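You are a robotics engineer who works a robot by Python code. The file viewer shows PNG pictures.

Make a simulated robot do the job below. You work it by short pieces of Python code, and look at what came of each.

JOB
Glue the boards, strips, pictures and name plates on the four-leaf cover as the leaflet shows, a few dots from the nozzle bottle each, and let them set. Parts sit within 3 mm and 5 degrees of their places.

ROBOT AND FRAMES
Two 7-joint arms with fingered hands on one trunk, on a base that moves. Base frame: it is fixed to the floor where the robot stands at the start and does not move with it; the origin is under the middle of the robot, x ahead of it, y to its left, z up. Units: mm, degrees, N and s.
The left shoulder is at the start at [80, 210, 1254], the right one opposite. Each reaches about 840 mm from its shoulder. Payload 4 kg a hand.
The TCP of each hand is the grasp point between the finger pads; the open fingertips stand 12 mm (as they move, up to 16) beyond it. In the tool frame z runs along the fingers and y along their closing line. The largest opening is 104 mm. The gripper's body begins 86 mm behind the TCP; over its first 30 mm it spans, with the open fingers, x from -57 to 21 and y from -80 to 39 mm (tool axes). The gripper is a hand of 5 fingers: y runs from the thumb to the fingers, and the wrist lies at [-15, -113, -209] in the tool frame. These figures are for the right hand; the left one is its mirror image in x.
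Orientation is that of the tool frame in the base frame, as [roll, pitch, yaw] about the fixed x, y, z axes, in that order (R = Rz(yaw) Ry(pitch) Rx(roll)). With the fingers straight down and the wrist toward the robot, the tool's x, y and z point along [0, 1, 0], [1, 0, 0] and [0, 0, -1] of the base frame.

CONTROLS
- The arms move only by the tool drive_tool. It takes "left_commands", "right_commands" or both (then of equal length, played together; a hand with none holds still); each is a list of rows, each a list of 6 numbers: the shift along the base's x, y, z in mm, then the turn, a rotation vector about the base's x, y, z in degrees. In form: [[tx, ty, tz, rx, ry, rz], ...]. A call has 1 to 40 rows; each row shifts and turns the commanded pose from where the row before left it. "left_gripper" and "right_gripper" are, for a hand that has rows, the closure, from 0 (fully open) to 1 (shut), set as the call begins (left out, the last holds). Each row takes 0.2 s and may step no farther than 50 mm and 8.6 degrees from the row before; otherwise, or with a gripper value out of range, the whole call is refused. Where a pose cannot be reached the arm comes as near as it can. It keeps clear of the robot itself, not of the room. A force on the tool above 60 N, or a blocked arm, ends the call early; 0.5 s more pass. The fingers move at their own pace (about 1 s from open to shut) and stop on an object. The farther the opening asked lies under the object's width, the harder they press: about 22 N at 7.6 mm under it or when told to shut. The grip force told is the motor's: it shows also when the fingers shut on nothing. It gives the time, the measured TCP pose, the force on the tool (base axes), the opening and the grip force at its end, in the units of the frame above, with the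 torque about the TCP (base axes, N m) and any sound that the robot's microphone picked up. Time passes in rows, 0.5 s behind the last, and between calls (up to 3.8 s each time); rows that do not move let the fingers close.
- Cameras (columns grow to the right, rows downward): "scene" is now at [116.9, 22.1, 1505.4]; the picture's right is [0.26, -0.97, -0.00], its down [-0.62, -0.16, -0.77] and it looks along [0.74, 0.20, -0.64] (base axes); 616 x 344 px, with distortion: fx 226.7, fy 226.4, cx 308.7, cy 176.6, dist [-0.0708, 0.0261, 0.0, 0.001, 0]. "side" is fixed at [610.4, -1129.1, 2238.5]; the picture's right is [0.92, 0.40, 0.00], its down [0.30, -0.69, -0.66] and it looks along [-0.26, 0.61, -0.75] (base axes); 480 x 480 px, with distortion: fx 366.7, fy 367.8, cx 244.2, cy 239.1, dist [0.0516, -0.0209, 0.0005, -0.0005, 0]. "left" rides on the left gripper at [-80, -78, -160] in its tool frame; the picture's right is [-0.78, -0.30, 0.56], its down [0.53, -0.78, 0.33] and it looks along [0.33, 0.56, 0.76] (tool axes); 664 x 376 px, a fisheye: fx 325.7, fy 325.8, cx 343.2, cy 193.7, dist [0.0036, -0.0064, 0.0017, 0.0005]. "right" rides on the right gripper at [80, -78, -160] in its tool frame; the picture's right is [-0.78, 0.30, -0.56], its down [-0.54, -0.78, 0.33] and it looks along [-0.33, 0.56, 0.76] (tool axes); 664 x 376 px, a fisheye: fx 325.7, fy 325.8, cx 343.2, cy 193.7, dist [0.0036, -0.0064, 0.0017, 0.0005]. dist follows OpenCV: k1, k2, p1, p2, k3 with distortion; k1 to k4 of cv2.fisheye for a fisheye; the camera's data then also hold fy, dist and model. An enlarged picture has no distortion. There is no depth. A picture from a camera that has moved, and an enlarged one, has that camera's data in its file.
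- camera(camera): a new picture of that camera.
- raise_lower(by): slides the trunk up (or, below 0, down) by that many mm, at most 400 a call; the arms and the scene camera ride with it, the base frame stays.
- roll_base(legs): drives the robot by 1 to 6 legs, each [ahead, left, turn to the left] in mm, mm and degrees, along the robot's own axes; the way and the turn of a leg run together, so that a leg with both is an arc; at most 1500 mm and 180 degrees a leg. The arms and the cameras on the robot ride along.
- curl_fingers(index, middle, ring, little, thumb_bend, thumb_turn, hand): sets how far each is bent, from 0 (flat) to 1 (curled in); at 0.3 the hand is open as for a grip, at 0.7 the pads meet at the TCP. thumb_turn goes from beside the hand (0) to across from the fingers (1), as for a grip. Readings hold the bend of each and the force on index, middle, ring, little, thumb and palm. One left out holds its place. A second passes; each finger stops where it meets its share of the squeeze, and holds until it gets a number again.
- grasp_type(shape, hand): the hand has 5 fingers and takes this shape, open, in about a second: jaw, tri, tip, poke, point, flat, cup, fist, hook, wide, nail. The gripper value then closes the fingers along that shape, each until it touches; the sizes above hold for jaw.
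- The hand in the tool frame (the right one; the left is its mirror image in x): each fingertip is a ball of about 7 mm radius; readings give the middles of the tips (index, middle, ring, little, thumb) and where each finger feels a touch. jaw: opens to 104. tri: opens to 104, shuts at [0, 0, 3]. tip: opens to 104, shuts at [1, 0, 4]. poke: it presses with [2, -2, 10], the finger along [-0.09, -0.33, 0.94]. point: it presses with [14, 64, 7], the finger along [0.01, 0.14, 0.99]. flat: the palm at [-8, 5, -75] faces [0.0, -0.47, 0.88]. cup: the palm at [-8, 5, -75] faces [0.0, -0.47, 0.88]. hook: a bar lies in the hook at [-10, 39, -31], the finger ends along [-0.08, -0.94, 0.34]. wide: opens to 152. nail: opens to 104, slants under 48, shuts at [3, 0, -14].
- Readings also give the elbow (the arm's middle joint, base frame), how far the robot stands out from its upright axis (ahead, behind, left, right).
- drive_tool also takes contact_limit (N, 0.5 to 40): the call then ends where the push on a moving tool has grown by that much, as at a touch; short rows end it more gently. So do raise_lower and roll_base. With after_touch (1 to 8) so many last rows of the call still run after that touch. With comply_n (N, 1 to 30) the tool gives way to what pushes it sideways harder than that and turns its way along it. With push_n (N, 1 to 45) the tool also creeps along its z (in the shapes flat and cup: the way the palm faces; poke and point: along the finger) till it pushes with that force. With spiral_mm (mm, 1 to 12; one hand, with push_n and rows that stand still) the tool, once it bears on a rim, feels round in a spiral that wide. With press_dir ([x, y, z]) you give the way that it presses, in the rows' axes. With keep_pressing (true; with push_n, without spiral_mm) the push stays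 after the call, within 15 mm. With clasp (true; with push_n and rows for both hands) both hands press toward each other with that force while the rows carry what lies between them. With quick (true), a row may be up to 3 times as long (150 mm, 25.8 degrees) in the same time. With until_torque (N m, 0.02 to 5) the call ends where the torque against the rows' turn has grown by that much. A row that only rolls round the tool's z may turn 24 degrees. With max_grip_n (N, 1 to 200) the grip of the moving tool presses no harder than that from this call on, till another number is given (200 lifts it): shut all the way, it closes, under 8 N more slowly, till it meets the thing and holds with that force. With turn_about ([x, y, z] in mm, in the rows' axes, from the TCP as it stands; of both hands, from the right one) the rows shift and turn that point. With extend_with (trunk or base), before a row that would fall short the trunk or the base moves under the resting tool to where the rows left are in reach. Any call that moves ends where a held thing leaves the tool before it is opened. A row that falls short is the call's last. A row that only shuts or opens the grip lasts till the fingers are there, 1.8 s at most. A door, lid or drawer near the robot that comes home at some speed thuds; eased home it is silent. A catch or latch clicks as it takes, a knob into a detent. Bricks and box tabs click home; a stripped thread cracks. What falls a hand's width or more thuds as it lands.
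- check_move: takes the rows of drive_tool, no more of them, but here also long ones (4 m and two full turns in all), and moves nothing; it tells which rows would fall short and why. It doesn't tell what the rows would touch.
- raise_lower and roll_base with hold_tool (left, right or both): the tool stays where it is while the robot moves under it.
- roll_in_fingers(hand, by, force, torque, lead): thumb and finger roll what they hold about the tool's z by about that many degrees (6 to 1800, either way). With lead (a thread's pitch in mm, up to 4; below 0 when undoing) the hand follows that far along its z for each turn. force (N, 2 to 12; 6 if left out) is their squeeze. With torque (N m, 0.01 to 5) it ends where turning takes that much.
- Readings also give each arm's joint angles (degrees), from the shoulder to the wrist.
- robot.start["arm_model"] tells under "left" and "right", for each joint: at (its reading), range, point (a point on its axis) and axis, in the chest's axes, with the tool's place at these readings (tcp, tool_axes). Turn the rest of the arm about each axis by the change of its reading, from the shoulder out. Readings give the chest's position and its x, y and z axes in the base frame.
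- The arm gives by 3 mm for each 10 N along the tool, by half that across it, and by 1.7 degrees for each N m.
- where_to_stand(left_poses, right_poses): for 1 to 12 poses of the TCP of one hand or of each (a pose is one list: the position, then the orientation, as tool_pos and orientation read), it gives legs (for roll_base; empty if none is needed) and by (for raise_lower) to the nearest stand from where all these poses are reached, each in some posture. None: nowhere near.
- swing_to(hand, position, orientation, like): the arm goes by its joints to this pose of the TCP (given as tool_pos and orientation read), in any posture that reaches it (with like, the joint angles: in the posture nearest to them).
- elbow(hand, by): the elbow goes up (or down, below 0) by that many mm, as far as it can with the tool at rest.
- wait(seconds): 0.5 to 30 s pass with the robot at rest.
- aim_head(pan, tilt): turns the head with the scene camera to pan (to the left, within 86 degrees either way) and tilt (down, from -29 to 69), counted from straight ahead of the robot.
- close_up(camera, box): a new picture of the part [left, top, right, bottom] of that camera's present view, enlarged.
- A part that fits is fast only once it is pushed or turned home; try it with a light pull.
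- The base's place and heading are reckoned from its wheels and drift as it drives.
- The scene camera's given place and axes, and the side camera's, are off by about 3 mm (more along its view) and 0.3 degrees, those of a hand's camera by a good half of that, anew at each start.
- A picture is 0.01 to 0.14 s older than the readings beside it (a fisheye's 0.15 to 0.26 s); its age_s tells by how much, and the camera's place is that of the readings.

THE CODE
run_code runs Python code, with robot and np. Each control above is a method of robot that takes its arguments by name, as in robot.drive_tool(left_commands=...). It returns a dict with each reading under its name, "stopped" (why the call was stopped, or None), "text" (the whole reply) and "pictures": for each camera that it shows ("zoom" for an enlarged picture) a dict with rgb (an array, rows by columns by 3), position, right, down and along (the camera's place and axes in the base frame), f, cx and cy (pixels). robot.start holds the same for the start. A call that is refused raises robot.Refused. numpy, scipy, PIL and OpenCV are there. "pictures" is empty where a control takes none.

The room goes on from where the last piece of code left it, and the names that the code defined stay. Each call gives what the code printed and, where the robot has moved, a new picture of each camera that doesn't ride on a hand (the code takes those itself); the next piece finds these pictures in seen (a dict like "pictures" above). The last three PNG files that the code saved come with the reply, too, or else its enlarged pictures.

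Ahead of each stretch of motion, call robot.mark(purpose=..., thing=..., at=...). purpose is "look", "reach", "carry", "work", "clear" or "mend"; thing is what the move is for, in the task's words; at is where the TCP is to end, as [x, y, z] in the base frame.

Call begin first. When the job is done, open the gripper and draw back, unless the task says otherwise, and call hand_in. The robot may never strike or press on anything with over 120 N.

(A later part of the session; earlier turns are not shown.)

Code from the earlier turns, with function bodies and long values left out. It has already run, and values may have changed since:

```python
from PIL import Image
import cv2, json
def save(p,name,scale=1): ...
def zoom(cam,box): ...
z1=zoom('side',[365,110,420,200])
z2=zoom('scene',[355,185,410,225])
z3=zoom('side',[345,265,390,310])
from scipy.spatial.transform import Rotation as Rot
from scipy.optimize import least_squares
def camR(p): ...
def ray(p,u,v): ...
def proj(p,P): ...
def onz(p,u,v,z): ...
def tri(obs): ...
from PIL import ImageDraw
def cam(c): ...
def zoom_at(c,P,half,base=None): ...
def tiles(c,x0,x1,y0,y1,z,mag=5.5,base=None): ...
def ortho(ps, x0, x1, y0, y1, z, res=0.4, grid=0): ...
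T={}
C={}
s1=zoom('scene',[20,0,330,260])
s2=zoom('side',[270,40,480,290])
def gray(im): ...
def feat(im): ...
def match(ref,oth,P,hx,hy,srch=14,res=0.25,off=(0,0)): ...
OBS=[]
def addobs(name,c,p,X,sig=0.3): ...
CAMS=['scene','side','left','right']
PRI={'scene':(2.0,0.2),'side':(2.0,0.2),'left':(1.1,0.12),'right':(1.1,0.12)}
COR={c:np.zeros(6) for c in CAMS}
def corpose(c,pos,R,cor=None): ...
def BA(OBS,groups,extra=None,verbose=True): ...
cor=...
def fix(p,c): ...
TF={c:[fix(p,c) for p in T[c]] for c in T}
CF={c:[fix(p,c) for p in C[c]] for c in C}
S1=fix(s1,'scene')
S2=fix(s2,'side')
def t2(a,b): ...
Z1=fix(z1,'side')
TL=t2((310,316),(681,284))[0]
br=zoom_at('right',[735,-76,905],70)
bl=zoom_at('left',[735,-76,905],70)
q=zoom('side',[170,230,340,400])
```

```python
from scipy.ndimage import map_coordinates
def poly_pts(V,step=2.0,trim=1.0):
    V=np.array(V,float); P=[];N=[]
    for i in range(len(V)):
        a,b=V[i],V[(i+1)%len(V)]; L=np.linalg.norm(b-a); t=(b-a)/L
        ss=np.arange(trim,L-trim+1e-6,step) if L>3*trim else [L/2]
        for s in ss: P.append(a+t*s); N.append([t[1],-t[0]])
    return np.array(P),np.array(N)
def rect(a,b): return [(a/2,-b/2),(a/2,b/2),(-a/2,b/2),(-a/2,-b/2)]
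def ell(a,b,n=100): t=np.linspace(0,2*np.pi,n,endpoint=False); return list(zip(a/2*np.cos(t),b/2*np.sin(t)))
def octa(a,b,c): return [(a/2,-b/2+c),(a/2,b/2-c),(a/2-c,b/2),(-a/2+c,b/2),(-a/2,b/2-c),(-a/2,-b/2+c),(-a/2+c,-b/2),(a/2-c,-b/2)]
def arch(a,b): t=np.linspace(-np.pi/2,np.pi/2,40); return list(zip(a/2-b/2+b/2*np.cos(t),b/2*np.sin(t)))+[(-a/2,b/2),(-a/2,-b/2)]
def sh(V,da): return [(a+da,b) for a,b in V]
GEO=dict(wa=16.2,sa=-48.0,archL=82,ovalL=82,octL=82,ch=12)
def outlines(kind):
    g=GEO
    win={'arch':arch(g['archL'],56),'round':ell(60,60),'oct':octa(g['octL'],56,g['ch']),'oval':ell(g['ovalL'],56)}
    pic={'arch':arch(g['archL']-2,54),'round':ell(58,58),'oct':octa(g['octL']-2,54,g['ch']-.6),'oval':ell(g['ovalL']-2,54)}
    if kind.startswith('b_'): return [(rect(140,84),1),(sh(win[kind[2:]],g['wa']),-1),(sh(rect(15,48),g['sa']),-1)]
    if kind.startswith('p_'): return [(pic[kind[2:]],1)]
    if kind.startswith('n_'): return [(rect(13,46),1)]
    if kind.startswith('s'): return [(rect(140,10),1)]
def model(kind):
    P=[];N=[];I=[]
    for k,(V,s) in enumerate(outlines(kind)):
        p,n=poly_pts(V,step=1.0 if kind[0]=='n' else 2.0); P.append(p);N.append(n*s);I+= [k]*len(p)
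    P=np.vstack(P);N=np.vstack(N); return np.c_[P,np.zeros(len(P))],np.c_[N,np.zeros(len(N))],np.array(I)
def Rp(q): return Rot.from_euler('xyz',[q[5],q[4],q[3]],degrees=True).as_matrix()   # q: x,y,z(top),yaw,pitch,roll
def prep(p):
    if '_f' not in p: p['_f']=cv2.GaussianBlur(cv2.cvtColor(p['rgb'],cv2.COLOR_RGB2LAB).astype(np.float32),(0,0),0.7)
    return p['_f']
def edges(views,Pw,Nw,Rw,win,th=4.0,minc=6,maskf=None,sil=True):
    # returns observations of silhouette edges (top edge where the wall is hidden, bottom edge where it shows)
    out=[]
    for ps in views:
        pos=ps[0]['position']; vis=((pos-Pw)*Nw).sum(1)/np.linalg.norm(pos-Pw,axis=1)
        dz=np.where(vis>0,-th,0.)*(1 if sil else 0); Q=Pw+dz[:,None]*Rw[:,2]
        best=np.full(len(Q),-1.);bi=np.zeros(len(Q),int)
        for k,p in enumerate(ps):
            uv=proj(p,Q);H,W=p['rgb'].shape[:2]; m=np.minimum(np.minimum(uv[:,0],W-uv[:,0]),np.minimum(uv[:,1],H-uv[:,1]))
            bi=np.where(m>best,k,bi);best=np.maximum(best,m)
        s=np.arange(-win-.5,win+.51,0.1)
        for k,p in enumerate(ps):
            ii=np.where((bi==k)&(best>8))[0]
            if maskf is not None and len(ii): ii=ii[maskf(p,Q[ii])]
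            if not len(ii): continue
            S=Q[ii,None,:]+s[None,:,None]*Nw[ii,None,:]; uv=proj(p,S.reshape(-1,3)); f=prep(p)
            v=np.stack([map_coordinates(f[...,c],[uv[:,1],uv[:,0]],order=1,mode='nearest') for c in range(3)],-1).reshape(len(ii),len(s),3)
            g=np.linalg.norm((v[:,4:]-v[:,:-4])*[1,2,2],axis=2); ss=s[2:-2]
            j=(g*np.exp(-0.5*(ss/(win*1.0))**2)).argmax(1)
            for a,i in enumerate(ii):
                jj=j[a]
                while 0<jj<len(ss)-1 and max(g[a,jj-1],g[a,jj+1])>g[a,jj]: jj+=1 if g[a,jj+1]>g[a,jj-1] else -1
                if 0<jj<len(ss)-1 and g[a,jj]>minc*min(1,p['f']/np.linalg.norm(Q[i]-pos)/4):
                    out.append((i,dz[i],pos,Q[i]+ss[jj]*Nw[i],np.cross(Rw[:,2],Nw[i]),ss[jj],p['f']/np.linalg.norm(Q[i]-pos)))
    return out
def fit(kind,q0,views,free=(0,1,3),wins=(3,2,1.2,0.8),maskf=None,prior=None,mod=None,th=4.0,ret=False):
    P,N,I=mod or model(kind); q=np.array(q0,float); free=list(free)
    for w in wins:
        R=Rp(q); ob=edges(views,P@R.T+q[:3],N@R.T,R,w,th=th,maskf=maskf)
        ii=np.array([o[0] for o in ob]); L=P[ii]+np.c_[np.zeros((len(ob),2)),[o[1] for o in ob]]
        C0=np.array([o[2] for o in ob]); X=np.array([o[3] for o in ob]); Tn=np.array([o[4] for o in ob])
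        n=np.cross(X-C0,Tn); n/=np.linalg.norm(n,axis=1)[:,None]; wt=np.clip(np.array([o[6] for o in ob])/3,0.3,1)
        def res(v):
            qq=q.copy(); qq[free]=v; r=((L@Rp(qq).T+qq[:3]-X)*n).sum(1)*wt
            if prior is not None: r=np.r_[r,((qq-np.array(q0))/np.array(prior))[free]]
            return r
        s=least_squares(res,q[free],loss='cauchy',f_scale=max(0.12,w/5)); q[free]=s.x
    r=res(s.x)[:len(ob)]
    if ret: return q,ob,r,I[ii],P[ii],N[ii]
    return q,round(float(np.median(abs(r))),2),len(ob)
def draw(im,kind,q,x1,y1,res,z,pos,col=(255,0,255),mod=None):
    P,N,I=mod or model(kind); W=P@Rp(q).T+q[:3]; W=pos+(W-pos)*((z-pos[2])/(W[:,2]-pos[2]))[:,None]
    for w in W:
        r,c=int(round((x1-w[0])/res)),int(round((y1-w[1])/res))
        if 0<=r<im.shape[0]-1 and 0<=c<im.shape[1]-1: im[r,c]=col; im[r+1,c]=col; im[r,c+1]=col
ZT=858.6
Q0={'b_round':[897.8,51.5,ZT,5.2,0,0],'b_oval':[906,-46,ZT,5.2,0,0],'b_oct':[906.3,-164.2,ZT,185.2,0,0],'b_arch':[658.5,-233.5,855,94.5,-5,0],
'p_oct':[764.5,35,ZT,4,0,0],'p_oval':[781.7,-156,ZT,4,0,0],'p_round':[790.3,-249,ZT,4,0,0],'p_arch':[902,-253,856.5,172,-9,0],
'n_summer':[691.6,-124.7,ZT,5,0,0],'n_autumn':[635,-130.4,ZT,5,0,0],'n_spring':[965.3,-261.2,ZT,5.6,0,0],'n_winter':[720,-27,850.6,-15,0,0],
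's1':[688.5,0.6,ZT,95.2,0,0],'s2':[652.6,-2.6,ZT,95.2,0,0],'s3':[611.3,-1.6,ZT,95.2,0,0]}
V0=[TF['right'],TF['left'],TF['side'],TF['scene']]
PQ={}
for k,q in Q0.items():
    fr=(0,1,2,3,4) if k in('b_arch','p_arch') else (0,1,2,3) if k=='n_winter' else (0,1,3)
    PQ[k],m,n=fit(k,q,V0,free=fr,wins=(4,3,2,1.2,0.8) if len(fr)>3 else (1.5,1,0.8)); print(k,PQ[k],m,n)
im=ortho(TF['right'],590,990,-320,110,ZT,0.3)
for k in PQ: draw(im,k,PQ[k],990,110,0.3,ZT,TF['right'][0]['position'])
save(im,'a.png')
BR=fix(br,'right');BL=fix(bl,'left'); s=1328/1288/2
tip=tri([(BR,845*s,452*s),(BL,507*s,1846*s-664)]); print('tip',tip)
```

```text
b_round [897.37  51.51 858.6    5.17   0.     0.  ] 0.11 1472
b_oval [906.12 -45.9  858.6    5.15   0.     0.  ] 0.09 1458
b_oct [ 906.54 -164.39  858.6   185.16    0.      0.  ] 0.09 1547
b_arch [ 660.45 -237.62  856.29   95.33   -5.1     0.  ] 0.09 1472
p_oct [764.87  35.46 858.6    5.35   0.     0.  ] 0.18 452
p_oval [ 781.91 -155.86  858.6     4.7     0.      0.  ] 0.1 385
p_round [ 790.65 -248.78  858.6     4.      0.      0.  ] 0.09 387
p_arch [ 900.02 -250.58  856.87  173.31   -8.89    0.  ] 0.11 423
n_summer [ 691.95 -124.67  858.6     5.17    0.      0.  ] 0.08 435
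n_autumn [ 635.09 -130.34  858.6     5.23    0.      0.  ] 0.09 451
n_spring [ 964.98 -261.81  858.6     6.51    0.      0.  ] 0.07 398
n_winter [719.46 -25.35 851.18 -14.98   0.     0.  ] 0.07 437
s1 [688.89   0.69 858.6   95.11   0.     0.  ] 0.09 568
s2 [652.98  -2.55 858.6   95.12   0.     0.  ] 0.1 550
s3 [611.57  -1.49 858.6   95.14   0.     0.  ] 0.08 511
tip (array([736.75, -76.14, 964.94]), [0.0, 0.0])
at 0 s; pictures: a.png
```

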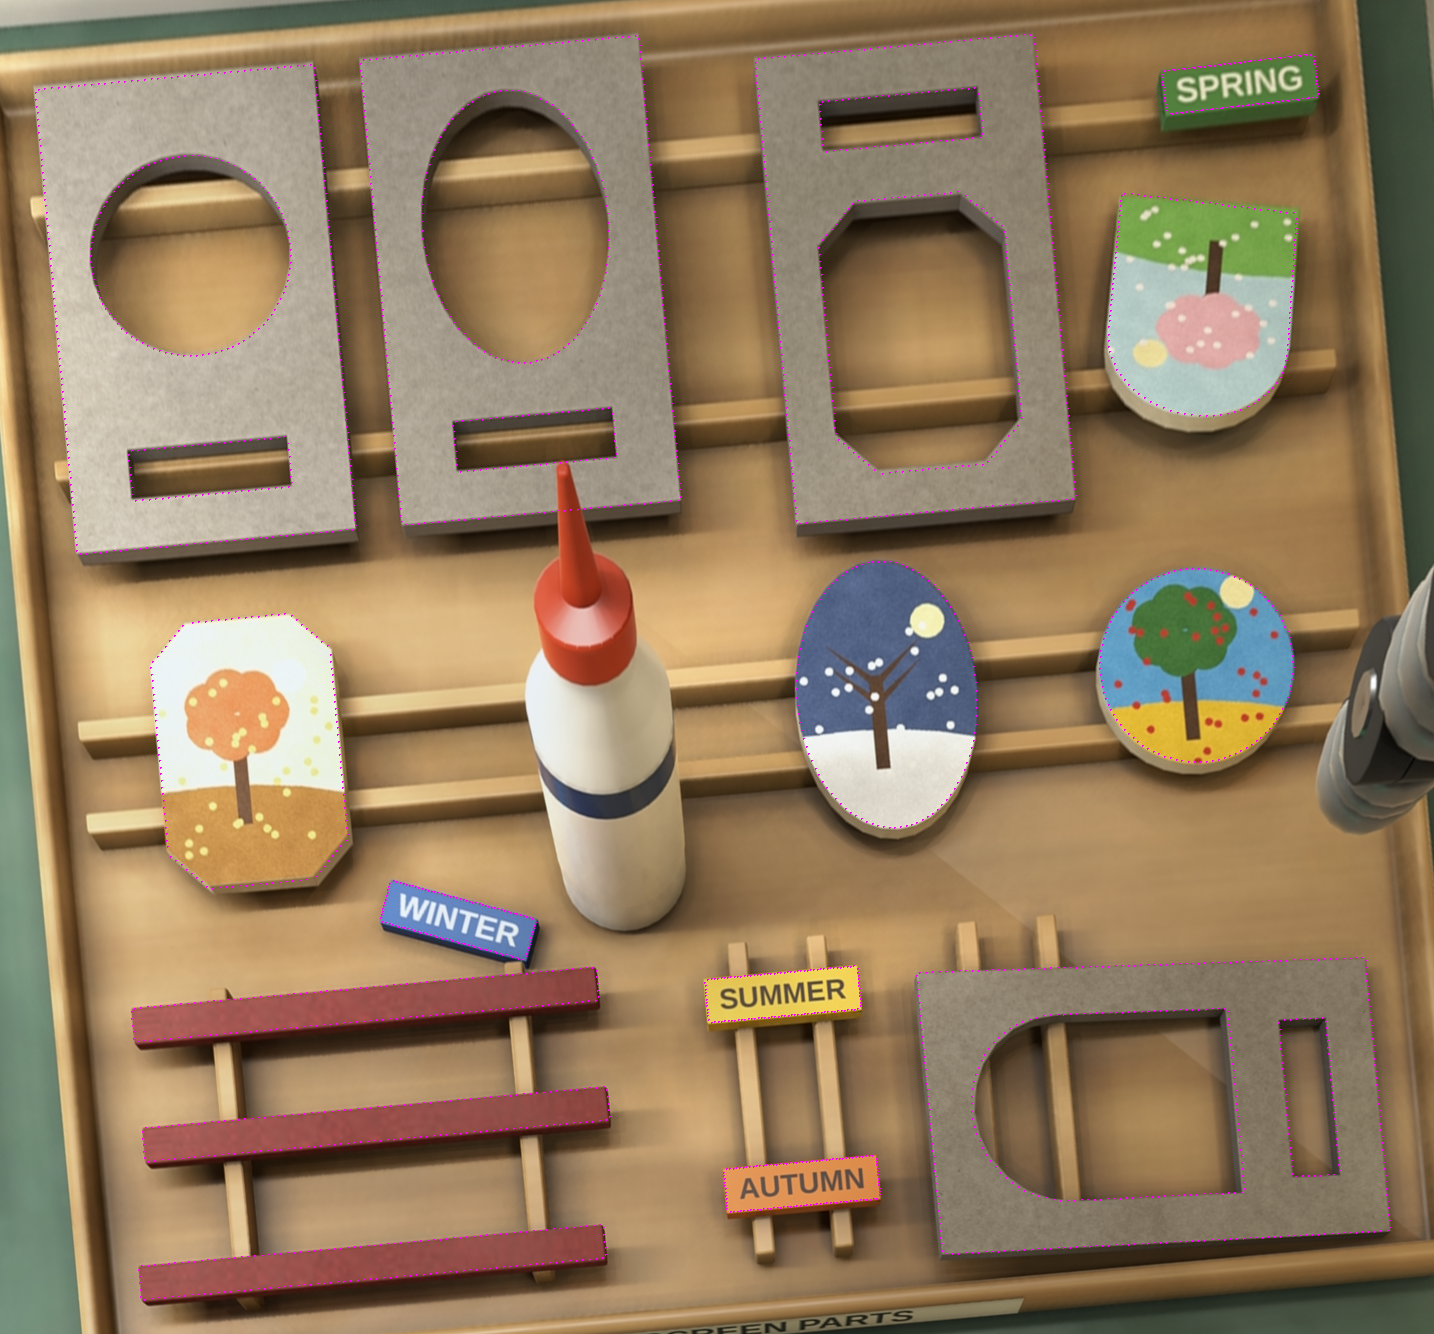

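```python
def edge_report(k):
    q,ob,r,I,P,N=fit(k,PQ[k],V0[:2],free=(0,1,3),wins=(1.2,),ret=True)
    R=Rp(q); off=np.array([o[5] for o in ob]); ang=np.round(np.degrees(np.arctan2(N[:,1],N[:,0]))/45).astype(int)%8
    for i in sorted(set(I)): print(k,i,{int(a*45):round(float(np.median(off[(I==i)&(ang==a)])),2) for a in range(8) if ((I==i)&(ang==a)).sum()>3})
for k in ['b_round','b_oval','b_oct','b_arch','p_oct','p_oval','p_round','p_arch','n_summer','s2']: edge_report(k)
# cover: dark line finder
def cover_model(pitch=100.0):
    P=[];N=[];I=[]
    for k in range(4):
        p,n=poly_pts(rect(140,84),3.0,3); P.append(p+[0,(1.5-k)*pitch]);N.append(n);I+=[k]*len(p)
    P=np.vstack(P);N=np.vstack(N); return np.c_[P,np.zeros(len(P))],np.c_[N,np.zeros(len(N))],np.array(I)
def lines(ps,Pw,Nw,win=1.5):
    out=[];s=np.arange(-win-1,win+1.01,0.1); best=np.full(len(Pw),-1.);bi=np.zeros(len(Pw),int)
    for k,p in enumerate(ps):
        uv=proj(p,Pw);H,W=p['rgb'].shape[:2]; m=np.minimum(np.minimum(uv[:,0],W-uv[:,0]),np.minimum(uv[:,1],H-uv[:,1])); bi=np.where(m>best,k,bi);best=np.maximum(best,m)
    for k,p in enumerate(ps):
        ii=np.where((bi==k)&(best>8))[0]
        if not len(ii): continue
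        Tn=np.cross([0,0,1],Nw[ii]); v=0
        for t in (-1,-.5,0,.5,1):
            S=Pw[ii,None,:]+s[None,:,None]*Nw[ii,None,:]+t*Tn[:,None,:]; uv=proj(p,S.reshape(-1,3))
            v=v+map_coordinates(prep(p)[...,0],[uv[:,1],uv[:,0]],order=1,mode='nearest').reshape(len(ii),-1)/5
        g=np.minimum(v[:,:-20],v[:,20:])-v[:,10:-10]
        for a,i in enumerate(ii):
            j=g[a].argmax()
            if g[a,j]>8 and v[a,[j,j+20]].min()>150:
                w=np.clip(min(v[a,j],v[a,j+20])-v[a,j:j+21],0,None)**2; out.append((i,(w*s[j:j+21]).sum()/w.sum()))
    return out
def fit_cover(q0,views,pitch=100.,free=(0,1,3),wins=(2.5,1.2),rep=False):
    P,N,I=cover_model(pitch); q=np.array(q0,float); free=list(free)
    for w in wins:
        R=Rp(q);Pw=P@R.T+q[:3];Nw=N@R.T; ii=[];X=[];n=[];off=[]
        for ps in views:
            for i,s in lines(ps,Pw,Nw,w):
                x=Pw[i]+s*Nw[i]; nn=np.cross(x-ps[0]['position'],np.cross([0,0,1],Nw[i])); ii.append(i);X.append(x);n.append(nn/np.linalg.norm(nn));off.append(s)
        ii=np.array(ii);X=np.array(X);n=np.array(n);off=np.array(off)
        def res(v):
            qq=q.copy();qq[free]=v; return ((P[ii]@Rp(qq).T+qq[:3]-X)*n).sum(1)
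        s=least_squares(res,q[free],loss='cauchy',f_scale=0.25);q[free]=s.x
    if rep:
        ang=np.round(np.degrees(np.arctan2(N[ii,1],N[ii,0]))/90).astype(int)%4
        for k in range(4): print(k,{a*90:round(float(np.median(off[(I[ii]==k)&(ang==a)])),2) for a in range(4) if ((I[ii]==k)&(ang==a)).sum()>3})
    return q,round(float(np.median(abs(s.fun))),2),len(ii)
CQ,m,n=fit_cover([711,371,862.4,4.8,0,0],[CF['left'],CF['side'],CF['scene']],free=(0,1,2,3),wins=(3,2,1.2,1.2),rep=True); print(CQ,m,n)
# vertical section through the bottle, as seen by the right camera
def section(p,c,half=35,z0=835,z1=975,res=0.2):
    d=np.array(c)-p['position']; e=np.array([d[1],-d[0],0]);e/=np.linalg.norm(e)
    S,Z=np.meshgrid(np.arange(-half,half,res),np.arange(z1,z0,-res)); P=np.array([c[0],c[1],0])+S[...,None]*e+Z[...,None]*[0,0,1]
    uv=proj(p,P.reshape(-1,3)).astype(np.float32); im=cv2.remap(p['rgb'],uv[:,0].reshape(S.shape),uv[:,1].reshape(S.shape),cv2.INTER_CUBIC)
    I=Image.fromarray(im);dd=ImageDraw.Draw(I)
    for z in range(840,975,10): r=(z1-z)/res; dd.line([(0,r),(2*half/res,r)],fill=(0,255,0)); dd.text((2,r),str(z),fill=(0,0,0))
    for s_ in (-18,0,18): dd.line([((half+s_)/res,0),((half+s_)/res,I.height)],fill=(0,255,255))
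    return np.array(I)
save(np.hstack([section(p,tip[0]) for p in (BR,BL,fix(z2,'scene'),fix(z3,'side'))]),'a.png')
```

```text
b_round 0 {0: 0.25, 90: -0.05, 180: -0.2, 270: -0.1}
b_round 1 {0: -0.15, 45: 0.0, 90: -0.05, 135: 0.0, 180: 0.1, 225: -0.2, 270: 0.1, 315: 0.0}
b_round 2 {0: 0.1, 90: 0.2, 180: -0.05, 270: 0.0}
b_oval 0 {0: 0.1, 90: 0.0, 180: -0.1, 270: 0.0}
b_oval 1 {0: -0.25, 45: -0.05, 90: -0.1, 135: -0.1, 180: 0.0, 225: -0.3, 270: 0.0, 315: -0.1}
b_oval 2 {0: -0.05, 90: 0.0, 180: 0.0, 270: -0.05}
b_oct 0 {0: 0.0, 90: -0.1, 180: 0.0, 270: -0.2}
b_oct 1 {0: 0.6, 45: 0.2, 90: -0.2, 135: 0.5, 180: 0.9, 225: 0.6, 270: -0.2, 315: 0.3}
b_oct 2 {0: -0.35, 90: -0.2, 180: -0.1, 270: -0.2}
b_arch 0 {0: -0.2, 90: -0.7, 180: 0.1, 270: 0.0}
b_arch 1 {0: -0.2, 90: -0.1, 135: 0.95, 180: 1.1, 225: 0.8, 270: -0.2}
b_arch 2 {0: -0.1, 90: 0.3, 180: 0.0, 270: -0.2}
p_oct 0 {0: -0.35, 45: -0.4, 90: 0.1, 135: -0.7, 180: -0.9, 225: -0.6, 270: 0.4, 315: 0.0}
p_oval 0 {0: 0.1, 45: 0.2, 90: 0.1, 135: 0.15, 180: 0.2, 225: 0.35, 270: 0.3, 315: 0.1}
p_round 0 {0: 0.2, 45: 0.05, 90: 0.0, 135: 0.2, 180: 0.3, 225: 0.35, 270: 0.2, 315: 0.15}
p_arch 0 {0: -0.15, 45: -0.4, 90: 0.8, 180: 0.2, 270: 0.1, 315: 0.2}
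n_summer 0 {0: 0.1, 90: 0.25, 180: 0.15, 270: 0.1}
s2 0 {0: -0.1, 90: -0.4, 180: -0.15, 270: 0.0}
0 {0: 0.07, 90: 0.09, 180: 0.01, 270: -0.37}
1 {0: 0.02, 90: -0.3, 180: 0.01, 270: -0.18}
2 {0: 0.03, 90: -0.32, 180: 0.06, 270: -0.1}
3 {0: -0.03, 90: -0.38, 180: -0.04, 270: -0.11}
[709.34 370.67 862.24   4.74   0.     0.  ] 0.13 1270
at 0 s; pictures: a.png
```

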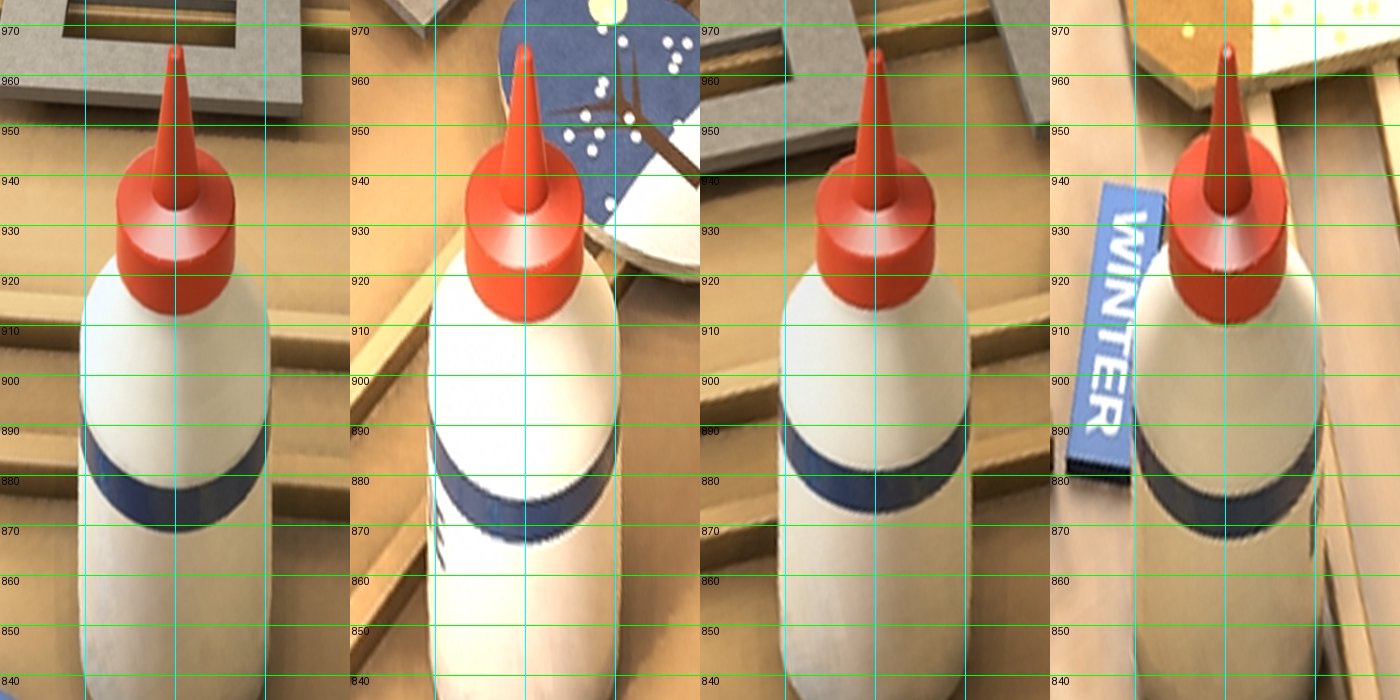

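```python
AM=robot.start['arm_model']
def fk(h,qd,pts=False):
    m=AM[h]; R=np.eye(3); t=np.zeros(3); P=[];A=[]
    for i in range(7):
        p=np.array(m['point'][i]);a=np.array(m['axis'][i]);a=a/np.linalg.norm(a)
        P.append(R@p+t);A.append(R@a)
        Ri=Rot.from_rotvec(a*np.radians(qd[i]-m['at'][i])).as_matrix(); t=R@(p-Ri@p)+t; R=R@Ri
    X=R@np.array(m['tcp'])+t; Rt=R@np.array(m['tool_axes']).T
    return (X,Rt,np.array(P),np.array(A)) if pts else (X,Rt)
def ik(h,X,Rt,q0,it=80,margin=3):
    lim=np.array(AM[h]['range']); q=np.array(q0,float)
    for _ in range(it):
        x,R,P,A=fk(h,q,True); e=np.r_[X-x,200*Rot.from_matrix(Rt@R.T).as_rotvec()]
        if np.linalg.norm(e)<0.3: break
        J=np.vstack([np.cross(A,x-P).T,200*A.T]); 
        for _2 in range(2):
            dq=np.degrees(J.T@np.linalg.solve(J@J.T+100*np.eye(6),e)); blk=((q<=lim[:,0]+margin)&(dq<0))|((q>=lim[:,1]-margin)&(dq>0))
            if not blk.any(): break
            J[:,blk]=0
        dq*=min(1,20/max(abs(dq).max(),1e-9)); q=np.clip(q+dq,lim[:,0]+margin,lim[:,1]-margin)
    return q,np.linalg.norm(e)
def Rz(a): return Rot.from_euler('z',a,degrees=True).as_matrix()
RD=np.array([[0,1,0],[1,0,0],[0,0,-1.]]).T
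def Rdown(psi): return Rz(psi)@RD
def eul(R): return Rot.from_matrix(R).as_euler('xyz',degrees=True)
def Rside(az,tilt,index_up):
    z=Rz(az)@np.array([np.cos(np.radians(tilt)),0,-np.sin(np.radians(tilt))]); y=Rz(az)@np.array([0,1. if index_up else -1.,0]); return np.array([np.cross(y,z),y,z]).T
def cov(k,a,b=0,z=0): return CQ[:3]+Rz(CQ[3])@np.array([a,(1.5-k)*100+b,z])
def on(k,a,b=0,z=0): return PQ[k][:3]+Rp(PQ[k])@np.array([a,b,z])
RP={'round pick':(on('b_round',-42),5),'oval pick':(on('b_oval',-48),5),'oct pick':(on('b_oct',-6),-85),'arch pick':(on('b_arch',-46),95),
'arch place':(cov(0,-46),5),'oct place':(cov(2,-6),95),'oval place':(cov(3,-48),5),'s3 pick':(on('s3',0),5),'s place':(cov(0.5,0),95),'s place3':(cov(2.5,0),95),
'parch pick':(on('p_arch',0),-97),'parch place':(cov(0,16),95),'pround':(on('p_round',0),0),'nspring':(on('n_spring',0),6),'nspring place':(cov(0,-48),5)}
ALPHA=32
LP={'bottle':(np.array([737,-76,880.]),Rside(-15,ALPHA,False))}
for k,a in [(0,60),(0,-55),(3,60),(3,-55)]: LP['dot%d_%d'%(k,a)]=(cov(k,a)+Rz(-25)@[50,0,70],Rside(-25,5,True))
def test(bx,by,hd,cz,verbose=False):
    Rb=Rz(hd);c=np.array([bx,by,cz]); bad=[]
    for h,D in (('right',{k:(v[0],Rdown(v[1])) for k,v in RP.items()}),('left',LP)):
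        for n,(X,R) in D.items():
            best=None
            for q0 in ([0,60,0,70,0,-70,0],[0,70,40,70,0,-50,60],[0,70,-40,70,0,-50,-60],[0,40,0,70,0,20,0]):
                q,e=ik(h,Rb.T@(X-c),Rb.T@R,q0)
                if best is None or e<best[1]: best=(q,e)
                if e<1: break
            w=X+R@np.array([-15 if h=='right' else 15,-113,-209]); shp=c+Rb@np.array([76,-210 if h=='right' else 210,0])
            if verbose: print(h,n,best[0].round(),round(best[1],1),'reach',round(np.linalg.norm(w-shp)))
            if best[1]>1: bad.append((n,round(best[1])))
    return bad
print(eul(Rdown(0)))
for st in [(240,200,5,1254),(240,200,15,1254),(240,160,20,1254),(240,200,20,1200)]: print(st,test(*st))
test(240,180,18,1230,True)
print(onz(fix(q,'side') if isinstance(q,dict) else S2,0,0,0) if False else '')
```

```text
[180.   0.  90.]
(240, 200, 5, 1254) [('parch pick', 8), ('parch place', 5), ('nspring', 17)]
(240, 200, 15, 1254) [('nspring', 4)]
(240, 160, 20, 1254) []
(240, 200, 20, 1200) []
right round pick [ 11.  22.   6.  89.   0. -73.  -4.] 0.0 reach 402
right oval pick [ 22.  24.  11.  86.   8. -75. -20.] 0.1 reach 412
right oct pick [ 17.  51.  19.  45. -50. -83.  74.] 0.0 reach 539
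right arch pick [  91.   58.  -59.   47.   76. -110. -124.] 0.0 reach 534
right arch place [-49.  50. -11.  45. -26. -83.  71.] 0.0 reach 538
right oct place [ -4.  30. -12.  78.  38. -88. -56.] 0.0 reach 440
right oval place [-19.   4.  -9. 111. -23. -85.  37.] 0.0 reach 309
right s3 pick [ 12. -30.  13. 132.  12. -67. -10.] 0.0 reach 206
right s place [-21.  47. -15.  52.  38. -71. -47.] 0.0 reach 523
right s place3 [  3.  27. -11.  82.  39. -93. -62.] 0.0 reach 428
right parch pick [ 27.  58.  21.  33. -54. -81.  80.] 0.0 reach 565
right parch place [-26.  58. -15.  32.  40. -63. -50.] 0.2 reach 566
right pround [ 45.  29.  22.  80.  16. -82. -47.] 0.2 reach 434
right nspring [ 47.  63.  13.  22.  15. -57. -49.] 0.1 reach 583
right nspring place [-49.  50. -11.  46. -26. -83.  71.] 0.0 reach 537
left bottle [-39.  49. -54.  48.  32. -18. -63.] 0.0 reach 533
left dot0_60 [ 5.  9. -9. 78. 62. -2. 26.] 0.2 reach 441
left dot0_-55 [-38. -16.  31.  98.  50.   2.  45.] 0.2 reach 366
left dot3_60 [ -14.   59. -110.   60.  -23.  -79. -153.] 0.1 reach 499
left dot3_-55 [  -9.   52. -114.   80.  -29.  -98. -157.] 0.3 reach 433
at 0 s; pictures: none, as the robot has not moved
```

```python
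sd=cam('side'); SD=fix(sd,'side')
qz=fix(zoom('side',[170,230,340,400]),'side')
for uv in [(330,672),(490,610),(548,500),(165,600)]: print('base bottom',onz(qz,uv[0]/2,uv[1]/2,20))
print('bench floor corner',onz(SD,298,404,0),'top corner',onz(qz,823/2,593/2,842))
for st in [(225,170,18,1254),(225,170,18,1215),(225,160,20,1215),(230,160,18,1215)]: print(st,test(*st))
s=zoom('scene',[90,200,470,344]); save(s,'a.png',2)
print(robot.where_to_stand(right_poses=[list(map(float,np.r_[v[0],eul(Rdown(v[1]))])) for k,v in list(RP.items())[2:14]])['text'])
```

```text
base bottom [ 111.33 -230.54   20.  ]
base bottom [248.46 -88.84  20.  ]
base bottom [258.59  70.33  20.  ]
base bottom [-100.9  -226.85   20.  ]
bench floor corner [ 617.81 -362.82    0.  ] top corner [ 600.36 -365.21  842.  ]
(225, 170, 18, 1254) []
(225, 170, 18, 1215) []
(225, 160, 20, 1215) []
(230, 160, 18, 1215) []
legs: [[225.0, 75.0, 0.0], [0.0, 0.0, 60.0]]
by: 0.0
at 0 s; pictures: scene, side, a.png
```

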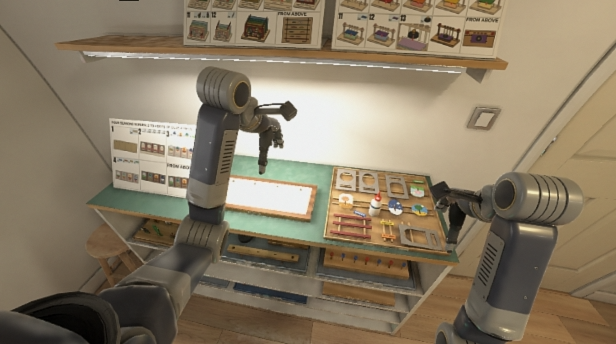

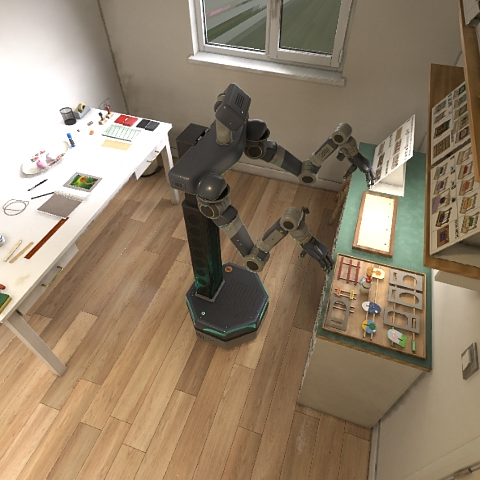

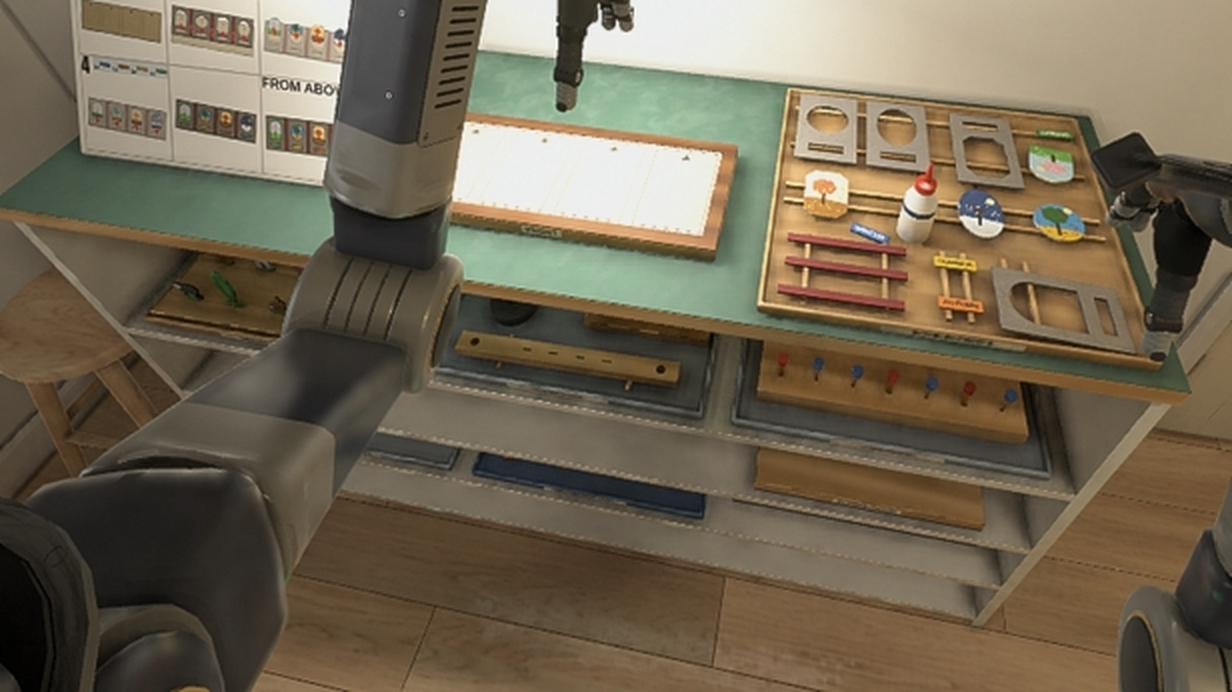

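```python
LAST={}
def keep(r):
    LAST.update({k:v for k,v in r.items() if k not in('pictures','text')}); return r
def pose(h): return np.array(LAST[h+'_tool_pos'],float),Rot.from_euler('xyz',LAST[h+'_orientation'],degrees=True).as_matrix()
th=20; v=Rz(-th/2)@np.array([233,164,0])*np.radians(th/2)/np.sin(np.radians(th/2)); print(v)
robot.mark(purpose='reach',thing='the stand at the bench, for the nozzle bottle and the parts',at=[784,150,1090])
r=keep(robot.roll_base(legs=[[float(v[0]),float(v[1]),th]])); print(r['text'])
r=keep(robot.aim_head(pan=-20,tilt=56)); print(r['clock'],r['head pan, tilt'])
```

```text
[259.25 121.67   0.  ]
clock: 2.8
left_tool_pos: [680.4, 578.1, 1169.7]
left_orientation: [-179.8, 0.0, 109.9]
left_wrist_force: [0.0, 0.3, 0.1]
left_torque: [0.03, -0.02, 0.05]
left_grip_width: 103.5
left_finger_force: 0.1
left_shape: jaw
left_bend: [0.3, 0.3, 0.3, 0.3, 0.3, 0.97]
left_finger forces: [0.0, 0.1, 0.0, 0.1, 0.0, 0.0]
left_fingertips: [[-5.5, 58.9, 3.6], [11.1, 58.8, 4.3], [27.5, 60.4, -0.1], [43.1, 56.7, -19.6], [-0.4, -58.5, 2.2]]
left_joint angles: [19.1, 64.9, -16.9, 91.7, 21.3, -115.4, 9.6]
left_elbow: [435.7, 558.0, 1106.7]
right_tool_pos: [781.7, 147.1, 1090.7]
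right_orientation: [-179.9, 0.0, 109.7]
right_wrist_force: [-0.3, 0.2, -0.5]
right_torque: [0.0, 0.03, -0.02]
right_grip_width: 103.5
right_finger_force: 0.0
right_shape: jaw
right_bend: [0.3, 0.3, 0.3, 0.3, 0.3, 0.97]
right_finger forces: [0.0, 0.0, 0.0, 0.0, 0.1, 0.0]
right_fingertips: [[5.7, 57.8, 2.7], [-11.4, 59.7, 4.0], [-28.0, 59.0, -0.3], [-43.2, 57.6, -18.8], [-0.1, -59.1, 1.6]]
right_joint angles: [5.6, 44.3, -4.9, 108.6, 4.4, -115.6, 2.4]
right_elbow: [568.2, 40.7, 1024.2]
trunk travel left (down, up): [-629.0, 211.0]
robot x, y, heading: [235.7, 166.4, 20.0]
stands out: [639.0, 270.0, 363.0, 280.0]
chest position: [234.2, 166.1, 1253.9]
chest axes: [[0.9403, 0.3402, -0.0031], [-0.3402, 0.9403, -0.0004], [0.0028, 0.0014, 1.0]]
head pan, tilt: [14.8, 39.7]
4.2 [-20.0, 56.1]
at 4 s; pictures: scene, side
```

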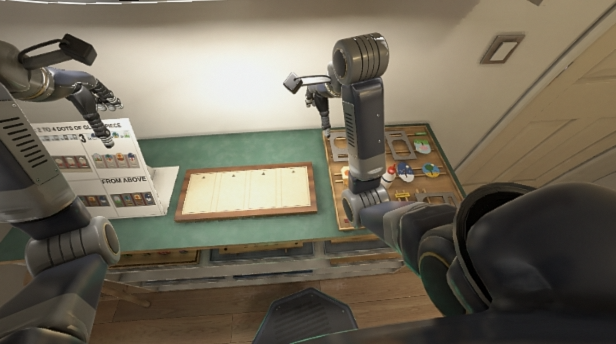

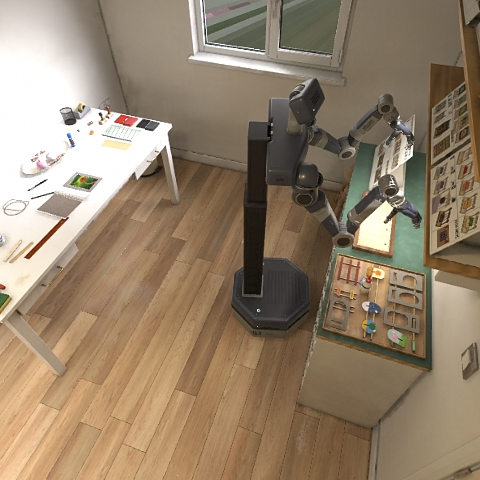

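```python
T1={};C1={}
for c in ['scene','right','left']:
    T1[c]=tiles(c,590,990,-310,110,ZT,mag=4.5); C1[c]=tiles(c,620,800,170,570,862,mag=4.5); print(c,len(T1[c]),len(C1[c]))
ims=[ortho([fix(p,c) for p in T1[c]+C1[c]],580,1000,-330,620,ZT,0.8,50) for c in ['scene','right','left']]
save(np.vstack(ims),'a.png')
```

```text
scene 4 1
right 9 10
left 0 6
at 4 s; pictures: a.png
```

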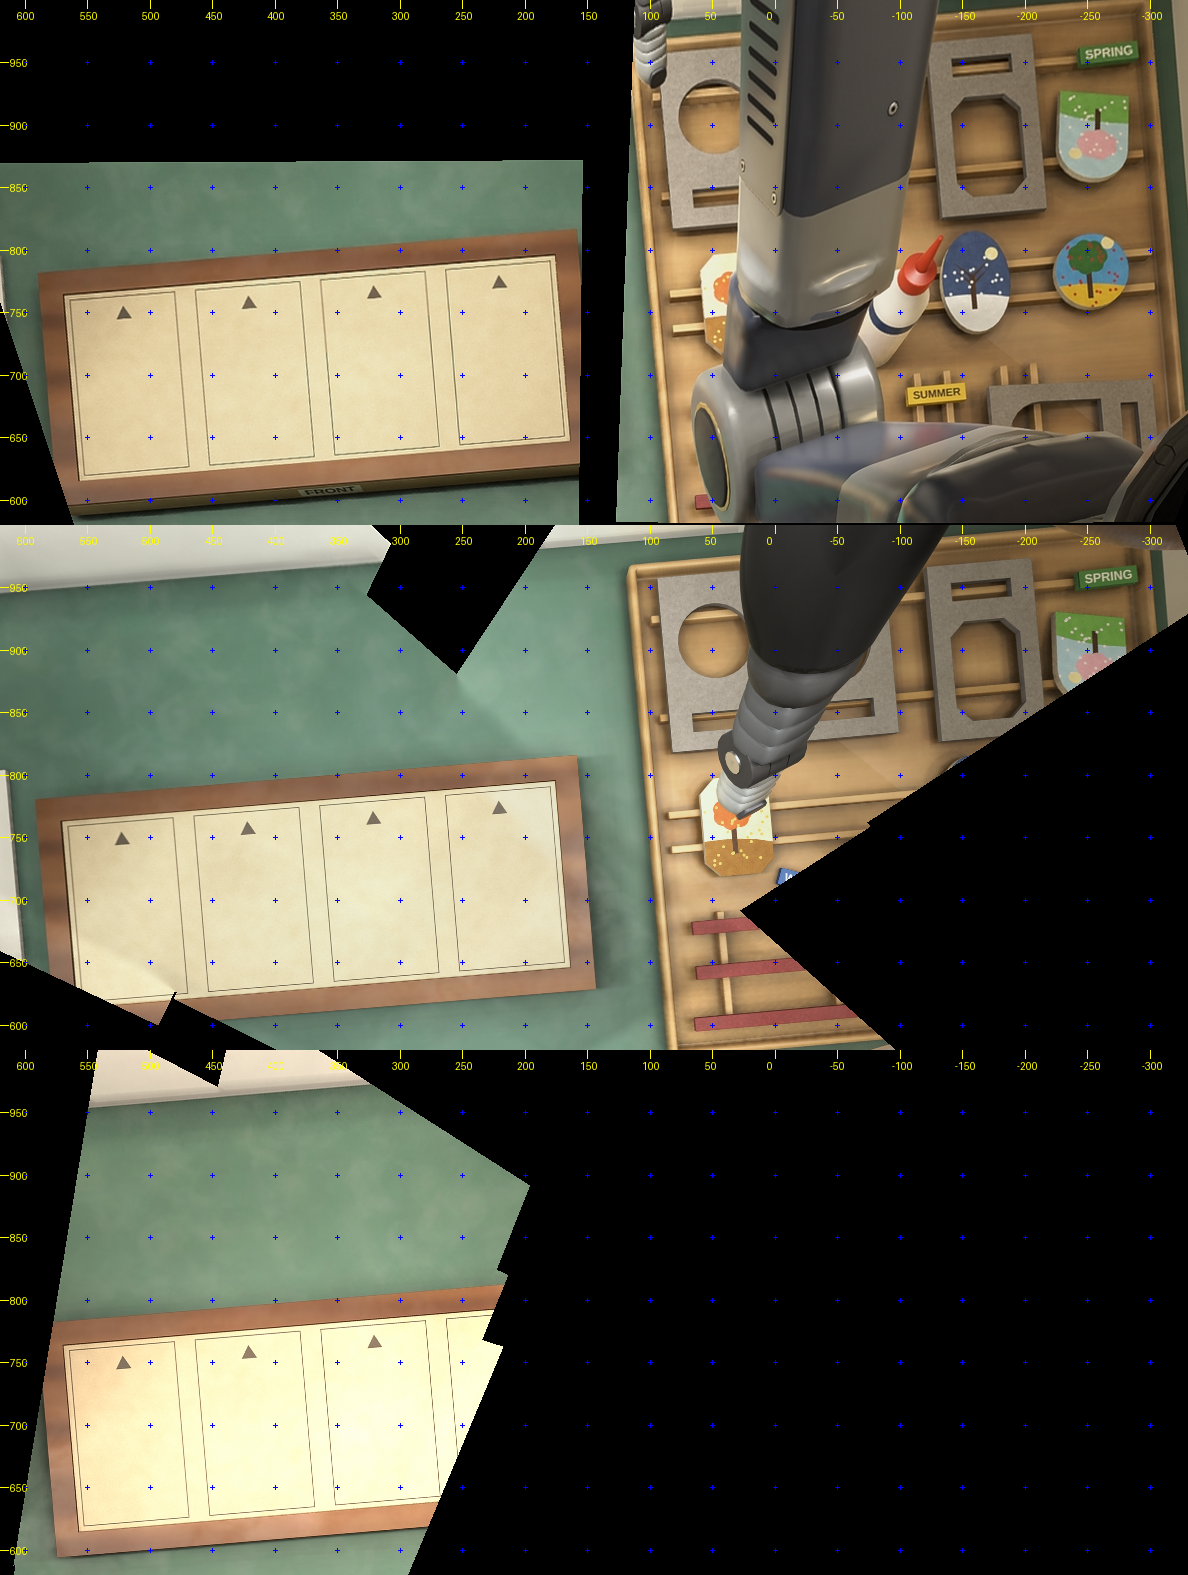

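```python
GEO.update(octL=80,archL=80,wa=16.0)
for k in ['b_arch','p_arch']: PQ[k],m,n=fit(k,PQ[k],V0,free=(0,1,2,3,4,5),wins=(2,1.2,0.8)); print(k,PQ[k],m,n)
for k in ['b_round','b_oval','b_oct','b_arch','p_oct','p_arch']: edge_report(k)
```

```text
b_arch [ 660.47 -237.65  856.14   95.32   -5.02   -0.22] 0.08 1516
p_arch [ 900.17 -250.73  856.84  173.51   -7.78    1.69] 0.07 453
b_round 0 {0: 0.25, 90: -0.05, 180: -0.2, 270: -0.1}
b_round 1 {0: 0.05, 45: 0.1, 90: -0.1, 135: -0.1, 180: -0.05, 225: -0.3, 270: 0.05, 315: 0.1}
b_round 2 {0: 0.1, 90: 0.2, 180: -0.05, 270: 0.0}
b_oval 0 {0: 0.1, 90: 0.0, 180: -0.1, 270: 0.0}
b_oval 1 {0: -0.05, 45: 0.05, 90: -0.2, 135: -0.2, 180: -0.2, 225: -0.4, 270: 0.1, 315: 0.0}
b_oval 2 {0: -0.05, 90: 0.0, 180: 0.0, 270: -0.05}
b_oct 0 {0: 0.0, 90: -0.1, 180: 0.0, 270: -0.2}
b_oct 1 {0: -0.2, 45: -0.4, 90: -0.2, 135: -0.2, 180: -0.3, 225: -0.2, 270: -0.2, 315: -0.2}
b_oct 2 {0: -0.35, 90: -0.2, 180: -0.1, 270: -0.2}
b_arch 0 {0: -0.3, 90: -0.8, 180: 0.1, 270: 0.0}
b_arch 1 {0: -0.7, 90: -0.1, 135: 0.1, 180: 0.0, 225: 0.05, 270: -0.2}
b_arch 2 {0: -0.1, 90: 0.3, 180: 0.0, 270: -0.2}
p_oct 0 {0: 0.65, 45: 0.3, 90: 0.1, 135: -0.05, 180: 0.1, 225: 0.0, 270: 0.4, 315: 0.55}
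p_arch 0 {0: -0.1, 45: 0.05, 90: 0.3, 180: 0.0, 270: 0.2, 315: 0.05}
at 4 s; pictures: none, as the robot has not moved
```

```python
from scipy.sparse import lil_matrix
EP=np.array([-4.,-4.,0.])  # old frame -> present frame, about the point (750,100)
def epT(e): R=Rz(e[2]); c=np.array([750,100,0.]); return R,c-R@c+np.array([e[0],e[1],0])
VIEWS=[]
def vpose(V,cor=None,ep=None,d=None):
    d=V['d'] if d is None else d
    pos,R=corpose(V['c'],V['pos'],V['R'],cor); pos=pos+d[:3]; R=Rot.from_rotvec(np.radians(d[3:])).as_matrix()@R
    if V['old']: Re,te=epT(EP if ep is None else ep); pos=Re@pos+te; R=Re@R
    return pos,R
def vp(V):
    pos,R=vpose(V); out=[]
    for p in V['ps']:
        prep(p); q=dict(p); q['position']=pos; q['right'],q['down'],q['along']=R.T; out.append(q)
    return out
def mkview(c,ps,old=False): return dict(c=c,ps=ps,pos=np.array(ps[0]['position'],float),R=camR(ps[0]),old=old or c=='side',d=np.zeros(6),obs={})
def observe(V,names,win=1.2,maskf=None,nmax=70):
    ps=vp(V); pos,Rc=vpose(V)
    for k in names:
        if k=='cover':
            P,N,I=cover_model(); R=Rp(CQ);Pw=P@R.T+CQ[:3];Nw=N@R.T; o=lines(ps,Pw,Nw,win)
            if len(o)<15: V['obs'].pop(k,None); continue
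            ii=np.array([a for a,b in o]); X=Pw[ii]+np.array([b for a,b in o])[:,None]*Nw[ii]; Tn=np.cross([0,0,1],Nw[ii]); L=P[ii]; m=3*nmax
        else:
            P,N,I=model(k); R=Rp(PQ[k]); ob=edges([ps],P@R.T+PQ[k][:3],N@R.T,R,win,maskf=maskf)
            if len(ob)<15: V['obs'].pop(k,None); continue
            ii=np.array([o[0] for o in ob]); L=P[ii]+np.c_[np.zeros((len(ob),2)),[o[1] for o in ob]]; X=np.array([o[3] for o in ob]); Tn=np.array([o[4] for o in ob]); m=nmax
        n=np.cross(X-pos,Tn); n/=np.linalg.norm(n,axis=1)[:,None]; sel=np.unique(np.linspace(0,len(n)-1,min(m,len(n))).astype(int))
        res_=np.linalg.norm(X.mean(0)-pos)/ps[0]['f']
        V['obs'][k]=(L[sel],n[sel]@Rc,max(0.25,res_*0.9))
TILT=['b_arch','p_arch']
def BA2(views,verbose=True):
    global EP,CQ,ZT
    names=sorted({k for V in views for k in V['obs'] if k!='cover'})
    v0=np.r_[np.ravel([COR[c] for c in CAMS]),EP,CQ[:4],ZT,np.ravel([PQ[k] for k in names]),np.ravel([V['d'] for V in views])]
    o1=32;o2=o1+6*len(names)
    def un(v):
        cor={c:v[6*i:6*i+6] for i,c in enumerate(CAMS)}; Q={k:v[o1+6*i:o1+6*i+6] for i,k in enumerate(names)}; Q['cover']=np.r_[v[27:31],0,0]
        return cor,v[24:27],Q,v[31],v[o2:].reshape(-1,6)
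    def res(v):
        cor,ep,Q,zt,D=un(v); r=[]; RQ={k:Rp(q) for k,q in Q.items()}
        for c in CAMS: r+=[cor[c][:3]/(PRI[c][0]*np.array([1,1,1.6])),cor[c][3:]/PRI[c][1]]
        for k in names:
            if k not in TILT: r.append(Q[k][4:]/0.02); r.append([(Q[k][2]-zt+(8 if k=='n_winter' else 0))/(0.5 if k=='n_winter' else 0.03)])
        for V,d in zip(views,D):
            r.append(d/(np.array([.4,.4,.4,.08,.08,.08]) if V['c']!='side' else 1e-3)); pos,R=vpose(V,cor,ep,d)
            for k,(L,n,sg) in V['obs'].items():
                e=(((L@RQ[k].T+Q[k][:3]-pos)@R)*n).sum(1)/sg; r.append(np.sign(e)*np.sqrt(np.log1p(e*e)))
        return np.concatenate(r)
    s=least_squares(res,v0,x_scale='jac',max_nfev=15); cor,EP,Q,ZT,D=un(s.x); sd=np.sqrt(np.diag(np.linalg.pinv(s.jac.T@s.jac)))
    COR.update({c:cor[c].copy() for c in CAMS}); CQ=Q.pop('cover'); PQ.update({k:q.copy() for k,q in Q.items()})
    for V,d in zip(views,D): V['d']=d.copy()
    if verbose:
        print('cost',round(2*s.cost),len(s.fun),'EP',EP,'ZT %.2f'%ZT,'+-%.2f'%sd[31],'CQ',CQ,sd[27:31])
        for i,c in enumerate(CAMS): print(' ',c,COR[c],sd[6*i:6*i+6])
        for V in views: print('  view',V['c'],V['old'],V['d'],list(V['obs']) if len(V['obs'])<6 else len(V['obs']))
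Re,te=epT(EP)
for k in PQ: PQ[k][:3]=Re@PQ[k][:3]+te
CQ[:3]=Re@CQ[:3]+te; BOT0=tip[0].copy()
for c in CAMS:
    V=mkview(c,T[c]+C.get(c,[]),True); VIEWS.append(V); observe(V,list(PQ)+(['cover'] if c in C else []))
N1={'scene':['cover','b_oct','n_spring','p_arch','p_oval','p_round','n_summer'],'right':['cover','b_oct','n_spring','b_round'],'left':['cover']}
for c in N1:
    V=mkview(c,T1[c]+C1[c]); VIEWS.append(V); observe(V,N1[c],win=2.0)
BA2(VIEWS,False)
for V in VIEWS: observe(V,list(V['obs']),win=1.0)
BA2(VIEWS)
for k in PQ: print(k,PQ[k])
```

```text
cost 1468 6157 EP [-4.01 -4.    0.  ] ZT 858.60 +-0.91 CQ [705.3  366.62 862.15   4.74   0.     0.  ] [0.86 0.75 0.91 0.07]
  scene [ 2.48 -2.63  0.94 -0.04  0.21 -0.24] [0.83 0.83 0.97 0.06 0.07 0.07]
  side [-0.17 -0.13 -0.66 -0.04  0.06  0.06] [1.45 1.15 1.24 0.03 0.05 0.06]
  left [-0.04  0.42  0.51 -0.03 -0.04  0.09] [0.71 0.75 0.99 0.07 0.06 0.07]
  right [-0.61  0.34 -0.28 -0.01 -0.   -0.07] [0.77 0.67 0.93 0.06 0.06 0.07]
  view scene True [ 0.03 -0.01  0.01 -0.   -0.   -0.  ] 16
  view side True [-0. -0. -0. -0.  0.  0.] 16
  view left True [-0.01  0.01 -0.02  0.    0.    0.  ] 16
  view right True [-0.01 -0.02 -0.04 -0.01  0.   -0.  ] 15
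  view scene False [ 0.04  0.18  0.09  0.01 -0.    0.02] 7
  view right False [ 0.1   0.25  0.08  0.02 -0.01 -0.01] ['cover', 'b_oct', 'n_spring', 'b_round']
  view left False [-0.01 -0.11  0.1  -0.01  0.   -0.03] ['cover']
b_round [893.39  47.46 858.61   5.18   0.     0.  ]
b_oval [902.1  -49.93 858.6    5.15   0.     0.  ]
b_oct [ 902.54 -168.41  858.6   185.15    0.     -0.  ]
b_arch [ 656.48 -241.66  856.17   95.31   -5.02   -0.15]
p_oct [760.92  31.45 858.61   5.33  -0.     0.  ]
p_oval [ 777.88 -159.87  858.6     4.74   -0.     -0.  ]
p_round [ 786.62 -252.78  858.6     3.71   -0.     -0.  ]
p_arch [ 896.18 -254.74  856.84  173.48   -7.78    1.81]
n_summer [ 687.94 -128.64  858.59    5.15   -0.     -0.  ]
n_autumn [ 631.11 -134.34  858.6     5.23   -0.     -0.  ]
n_spring [ 961.02 -265.81  858.61    6.5    -0.     -0.  ]
n_winter [715.45 -29.33 851.16 -15.02  -0.    -0.  ]
s1 [684.9   -3.31 858.6   95.12   0.     0.  ]
s2 [648.99  -6.52 858.6   95.13   0.     0.  ]
s3 [607.58  -5.46 858.6   95.16   0.     0.  ]
at 4 s; pictures: none, as the robot has not moved
```

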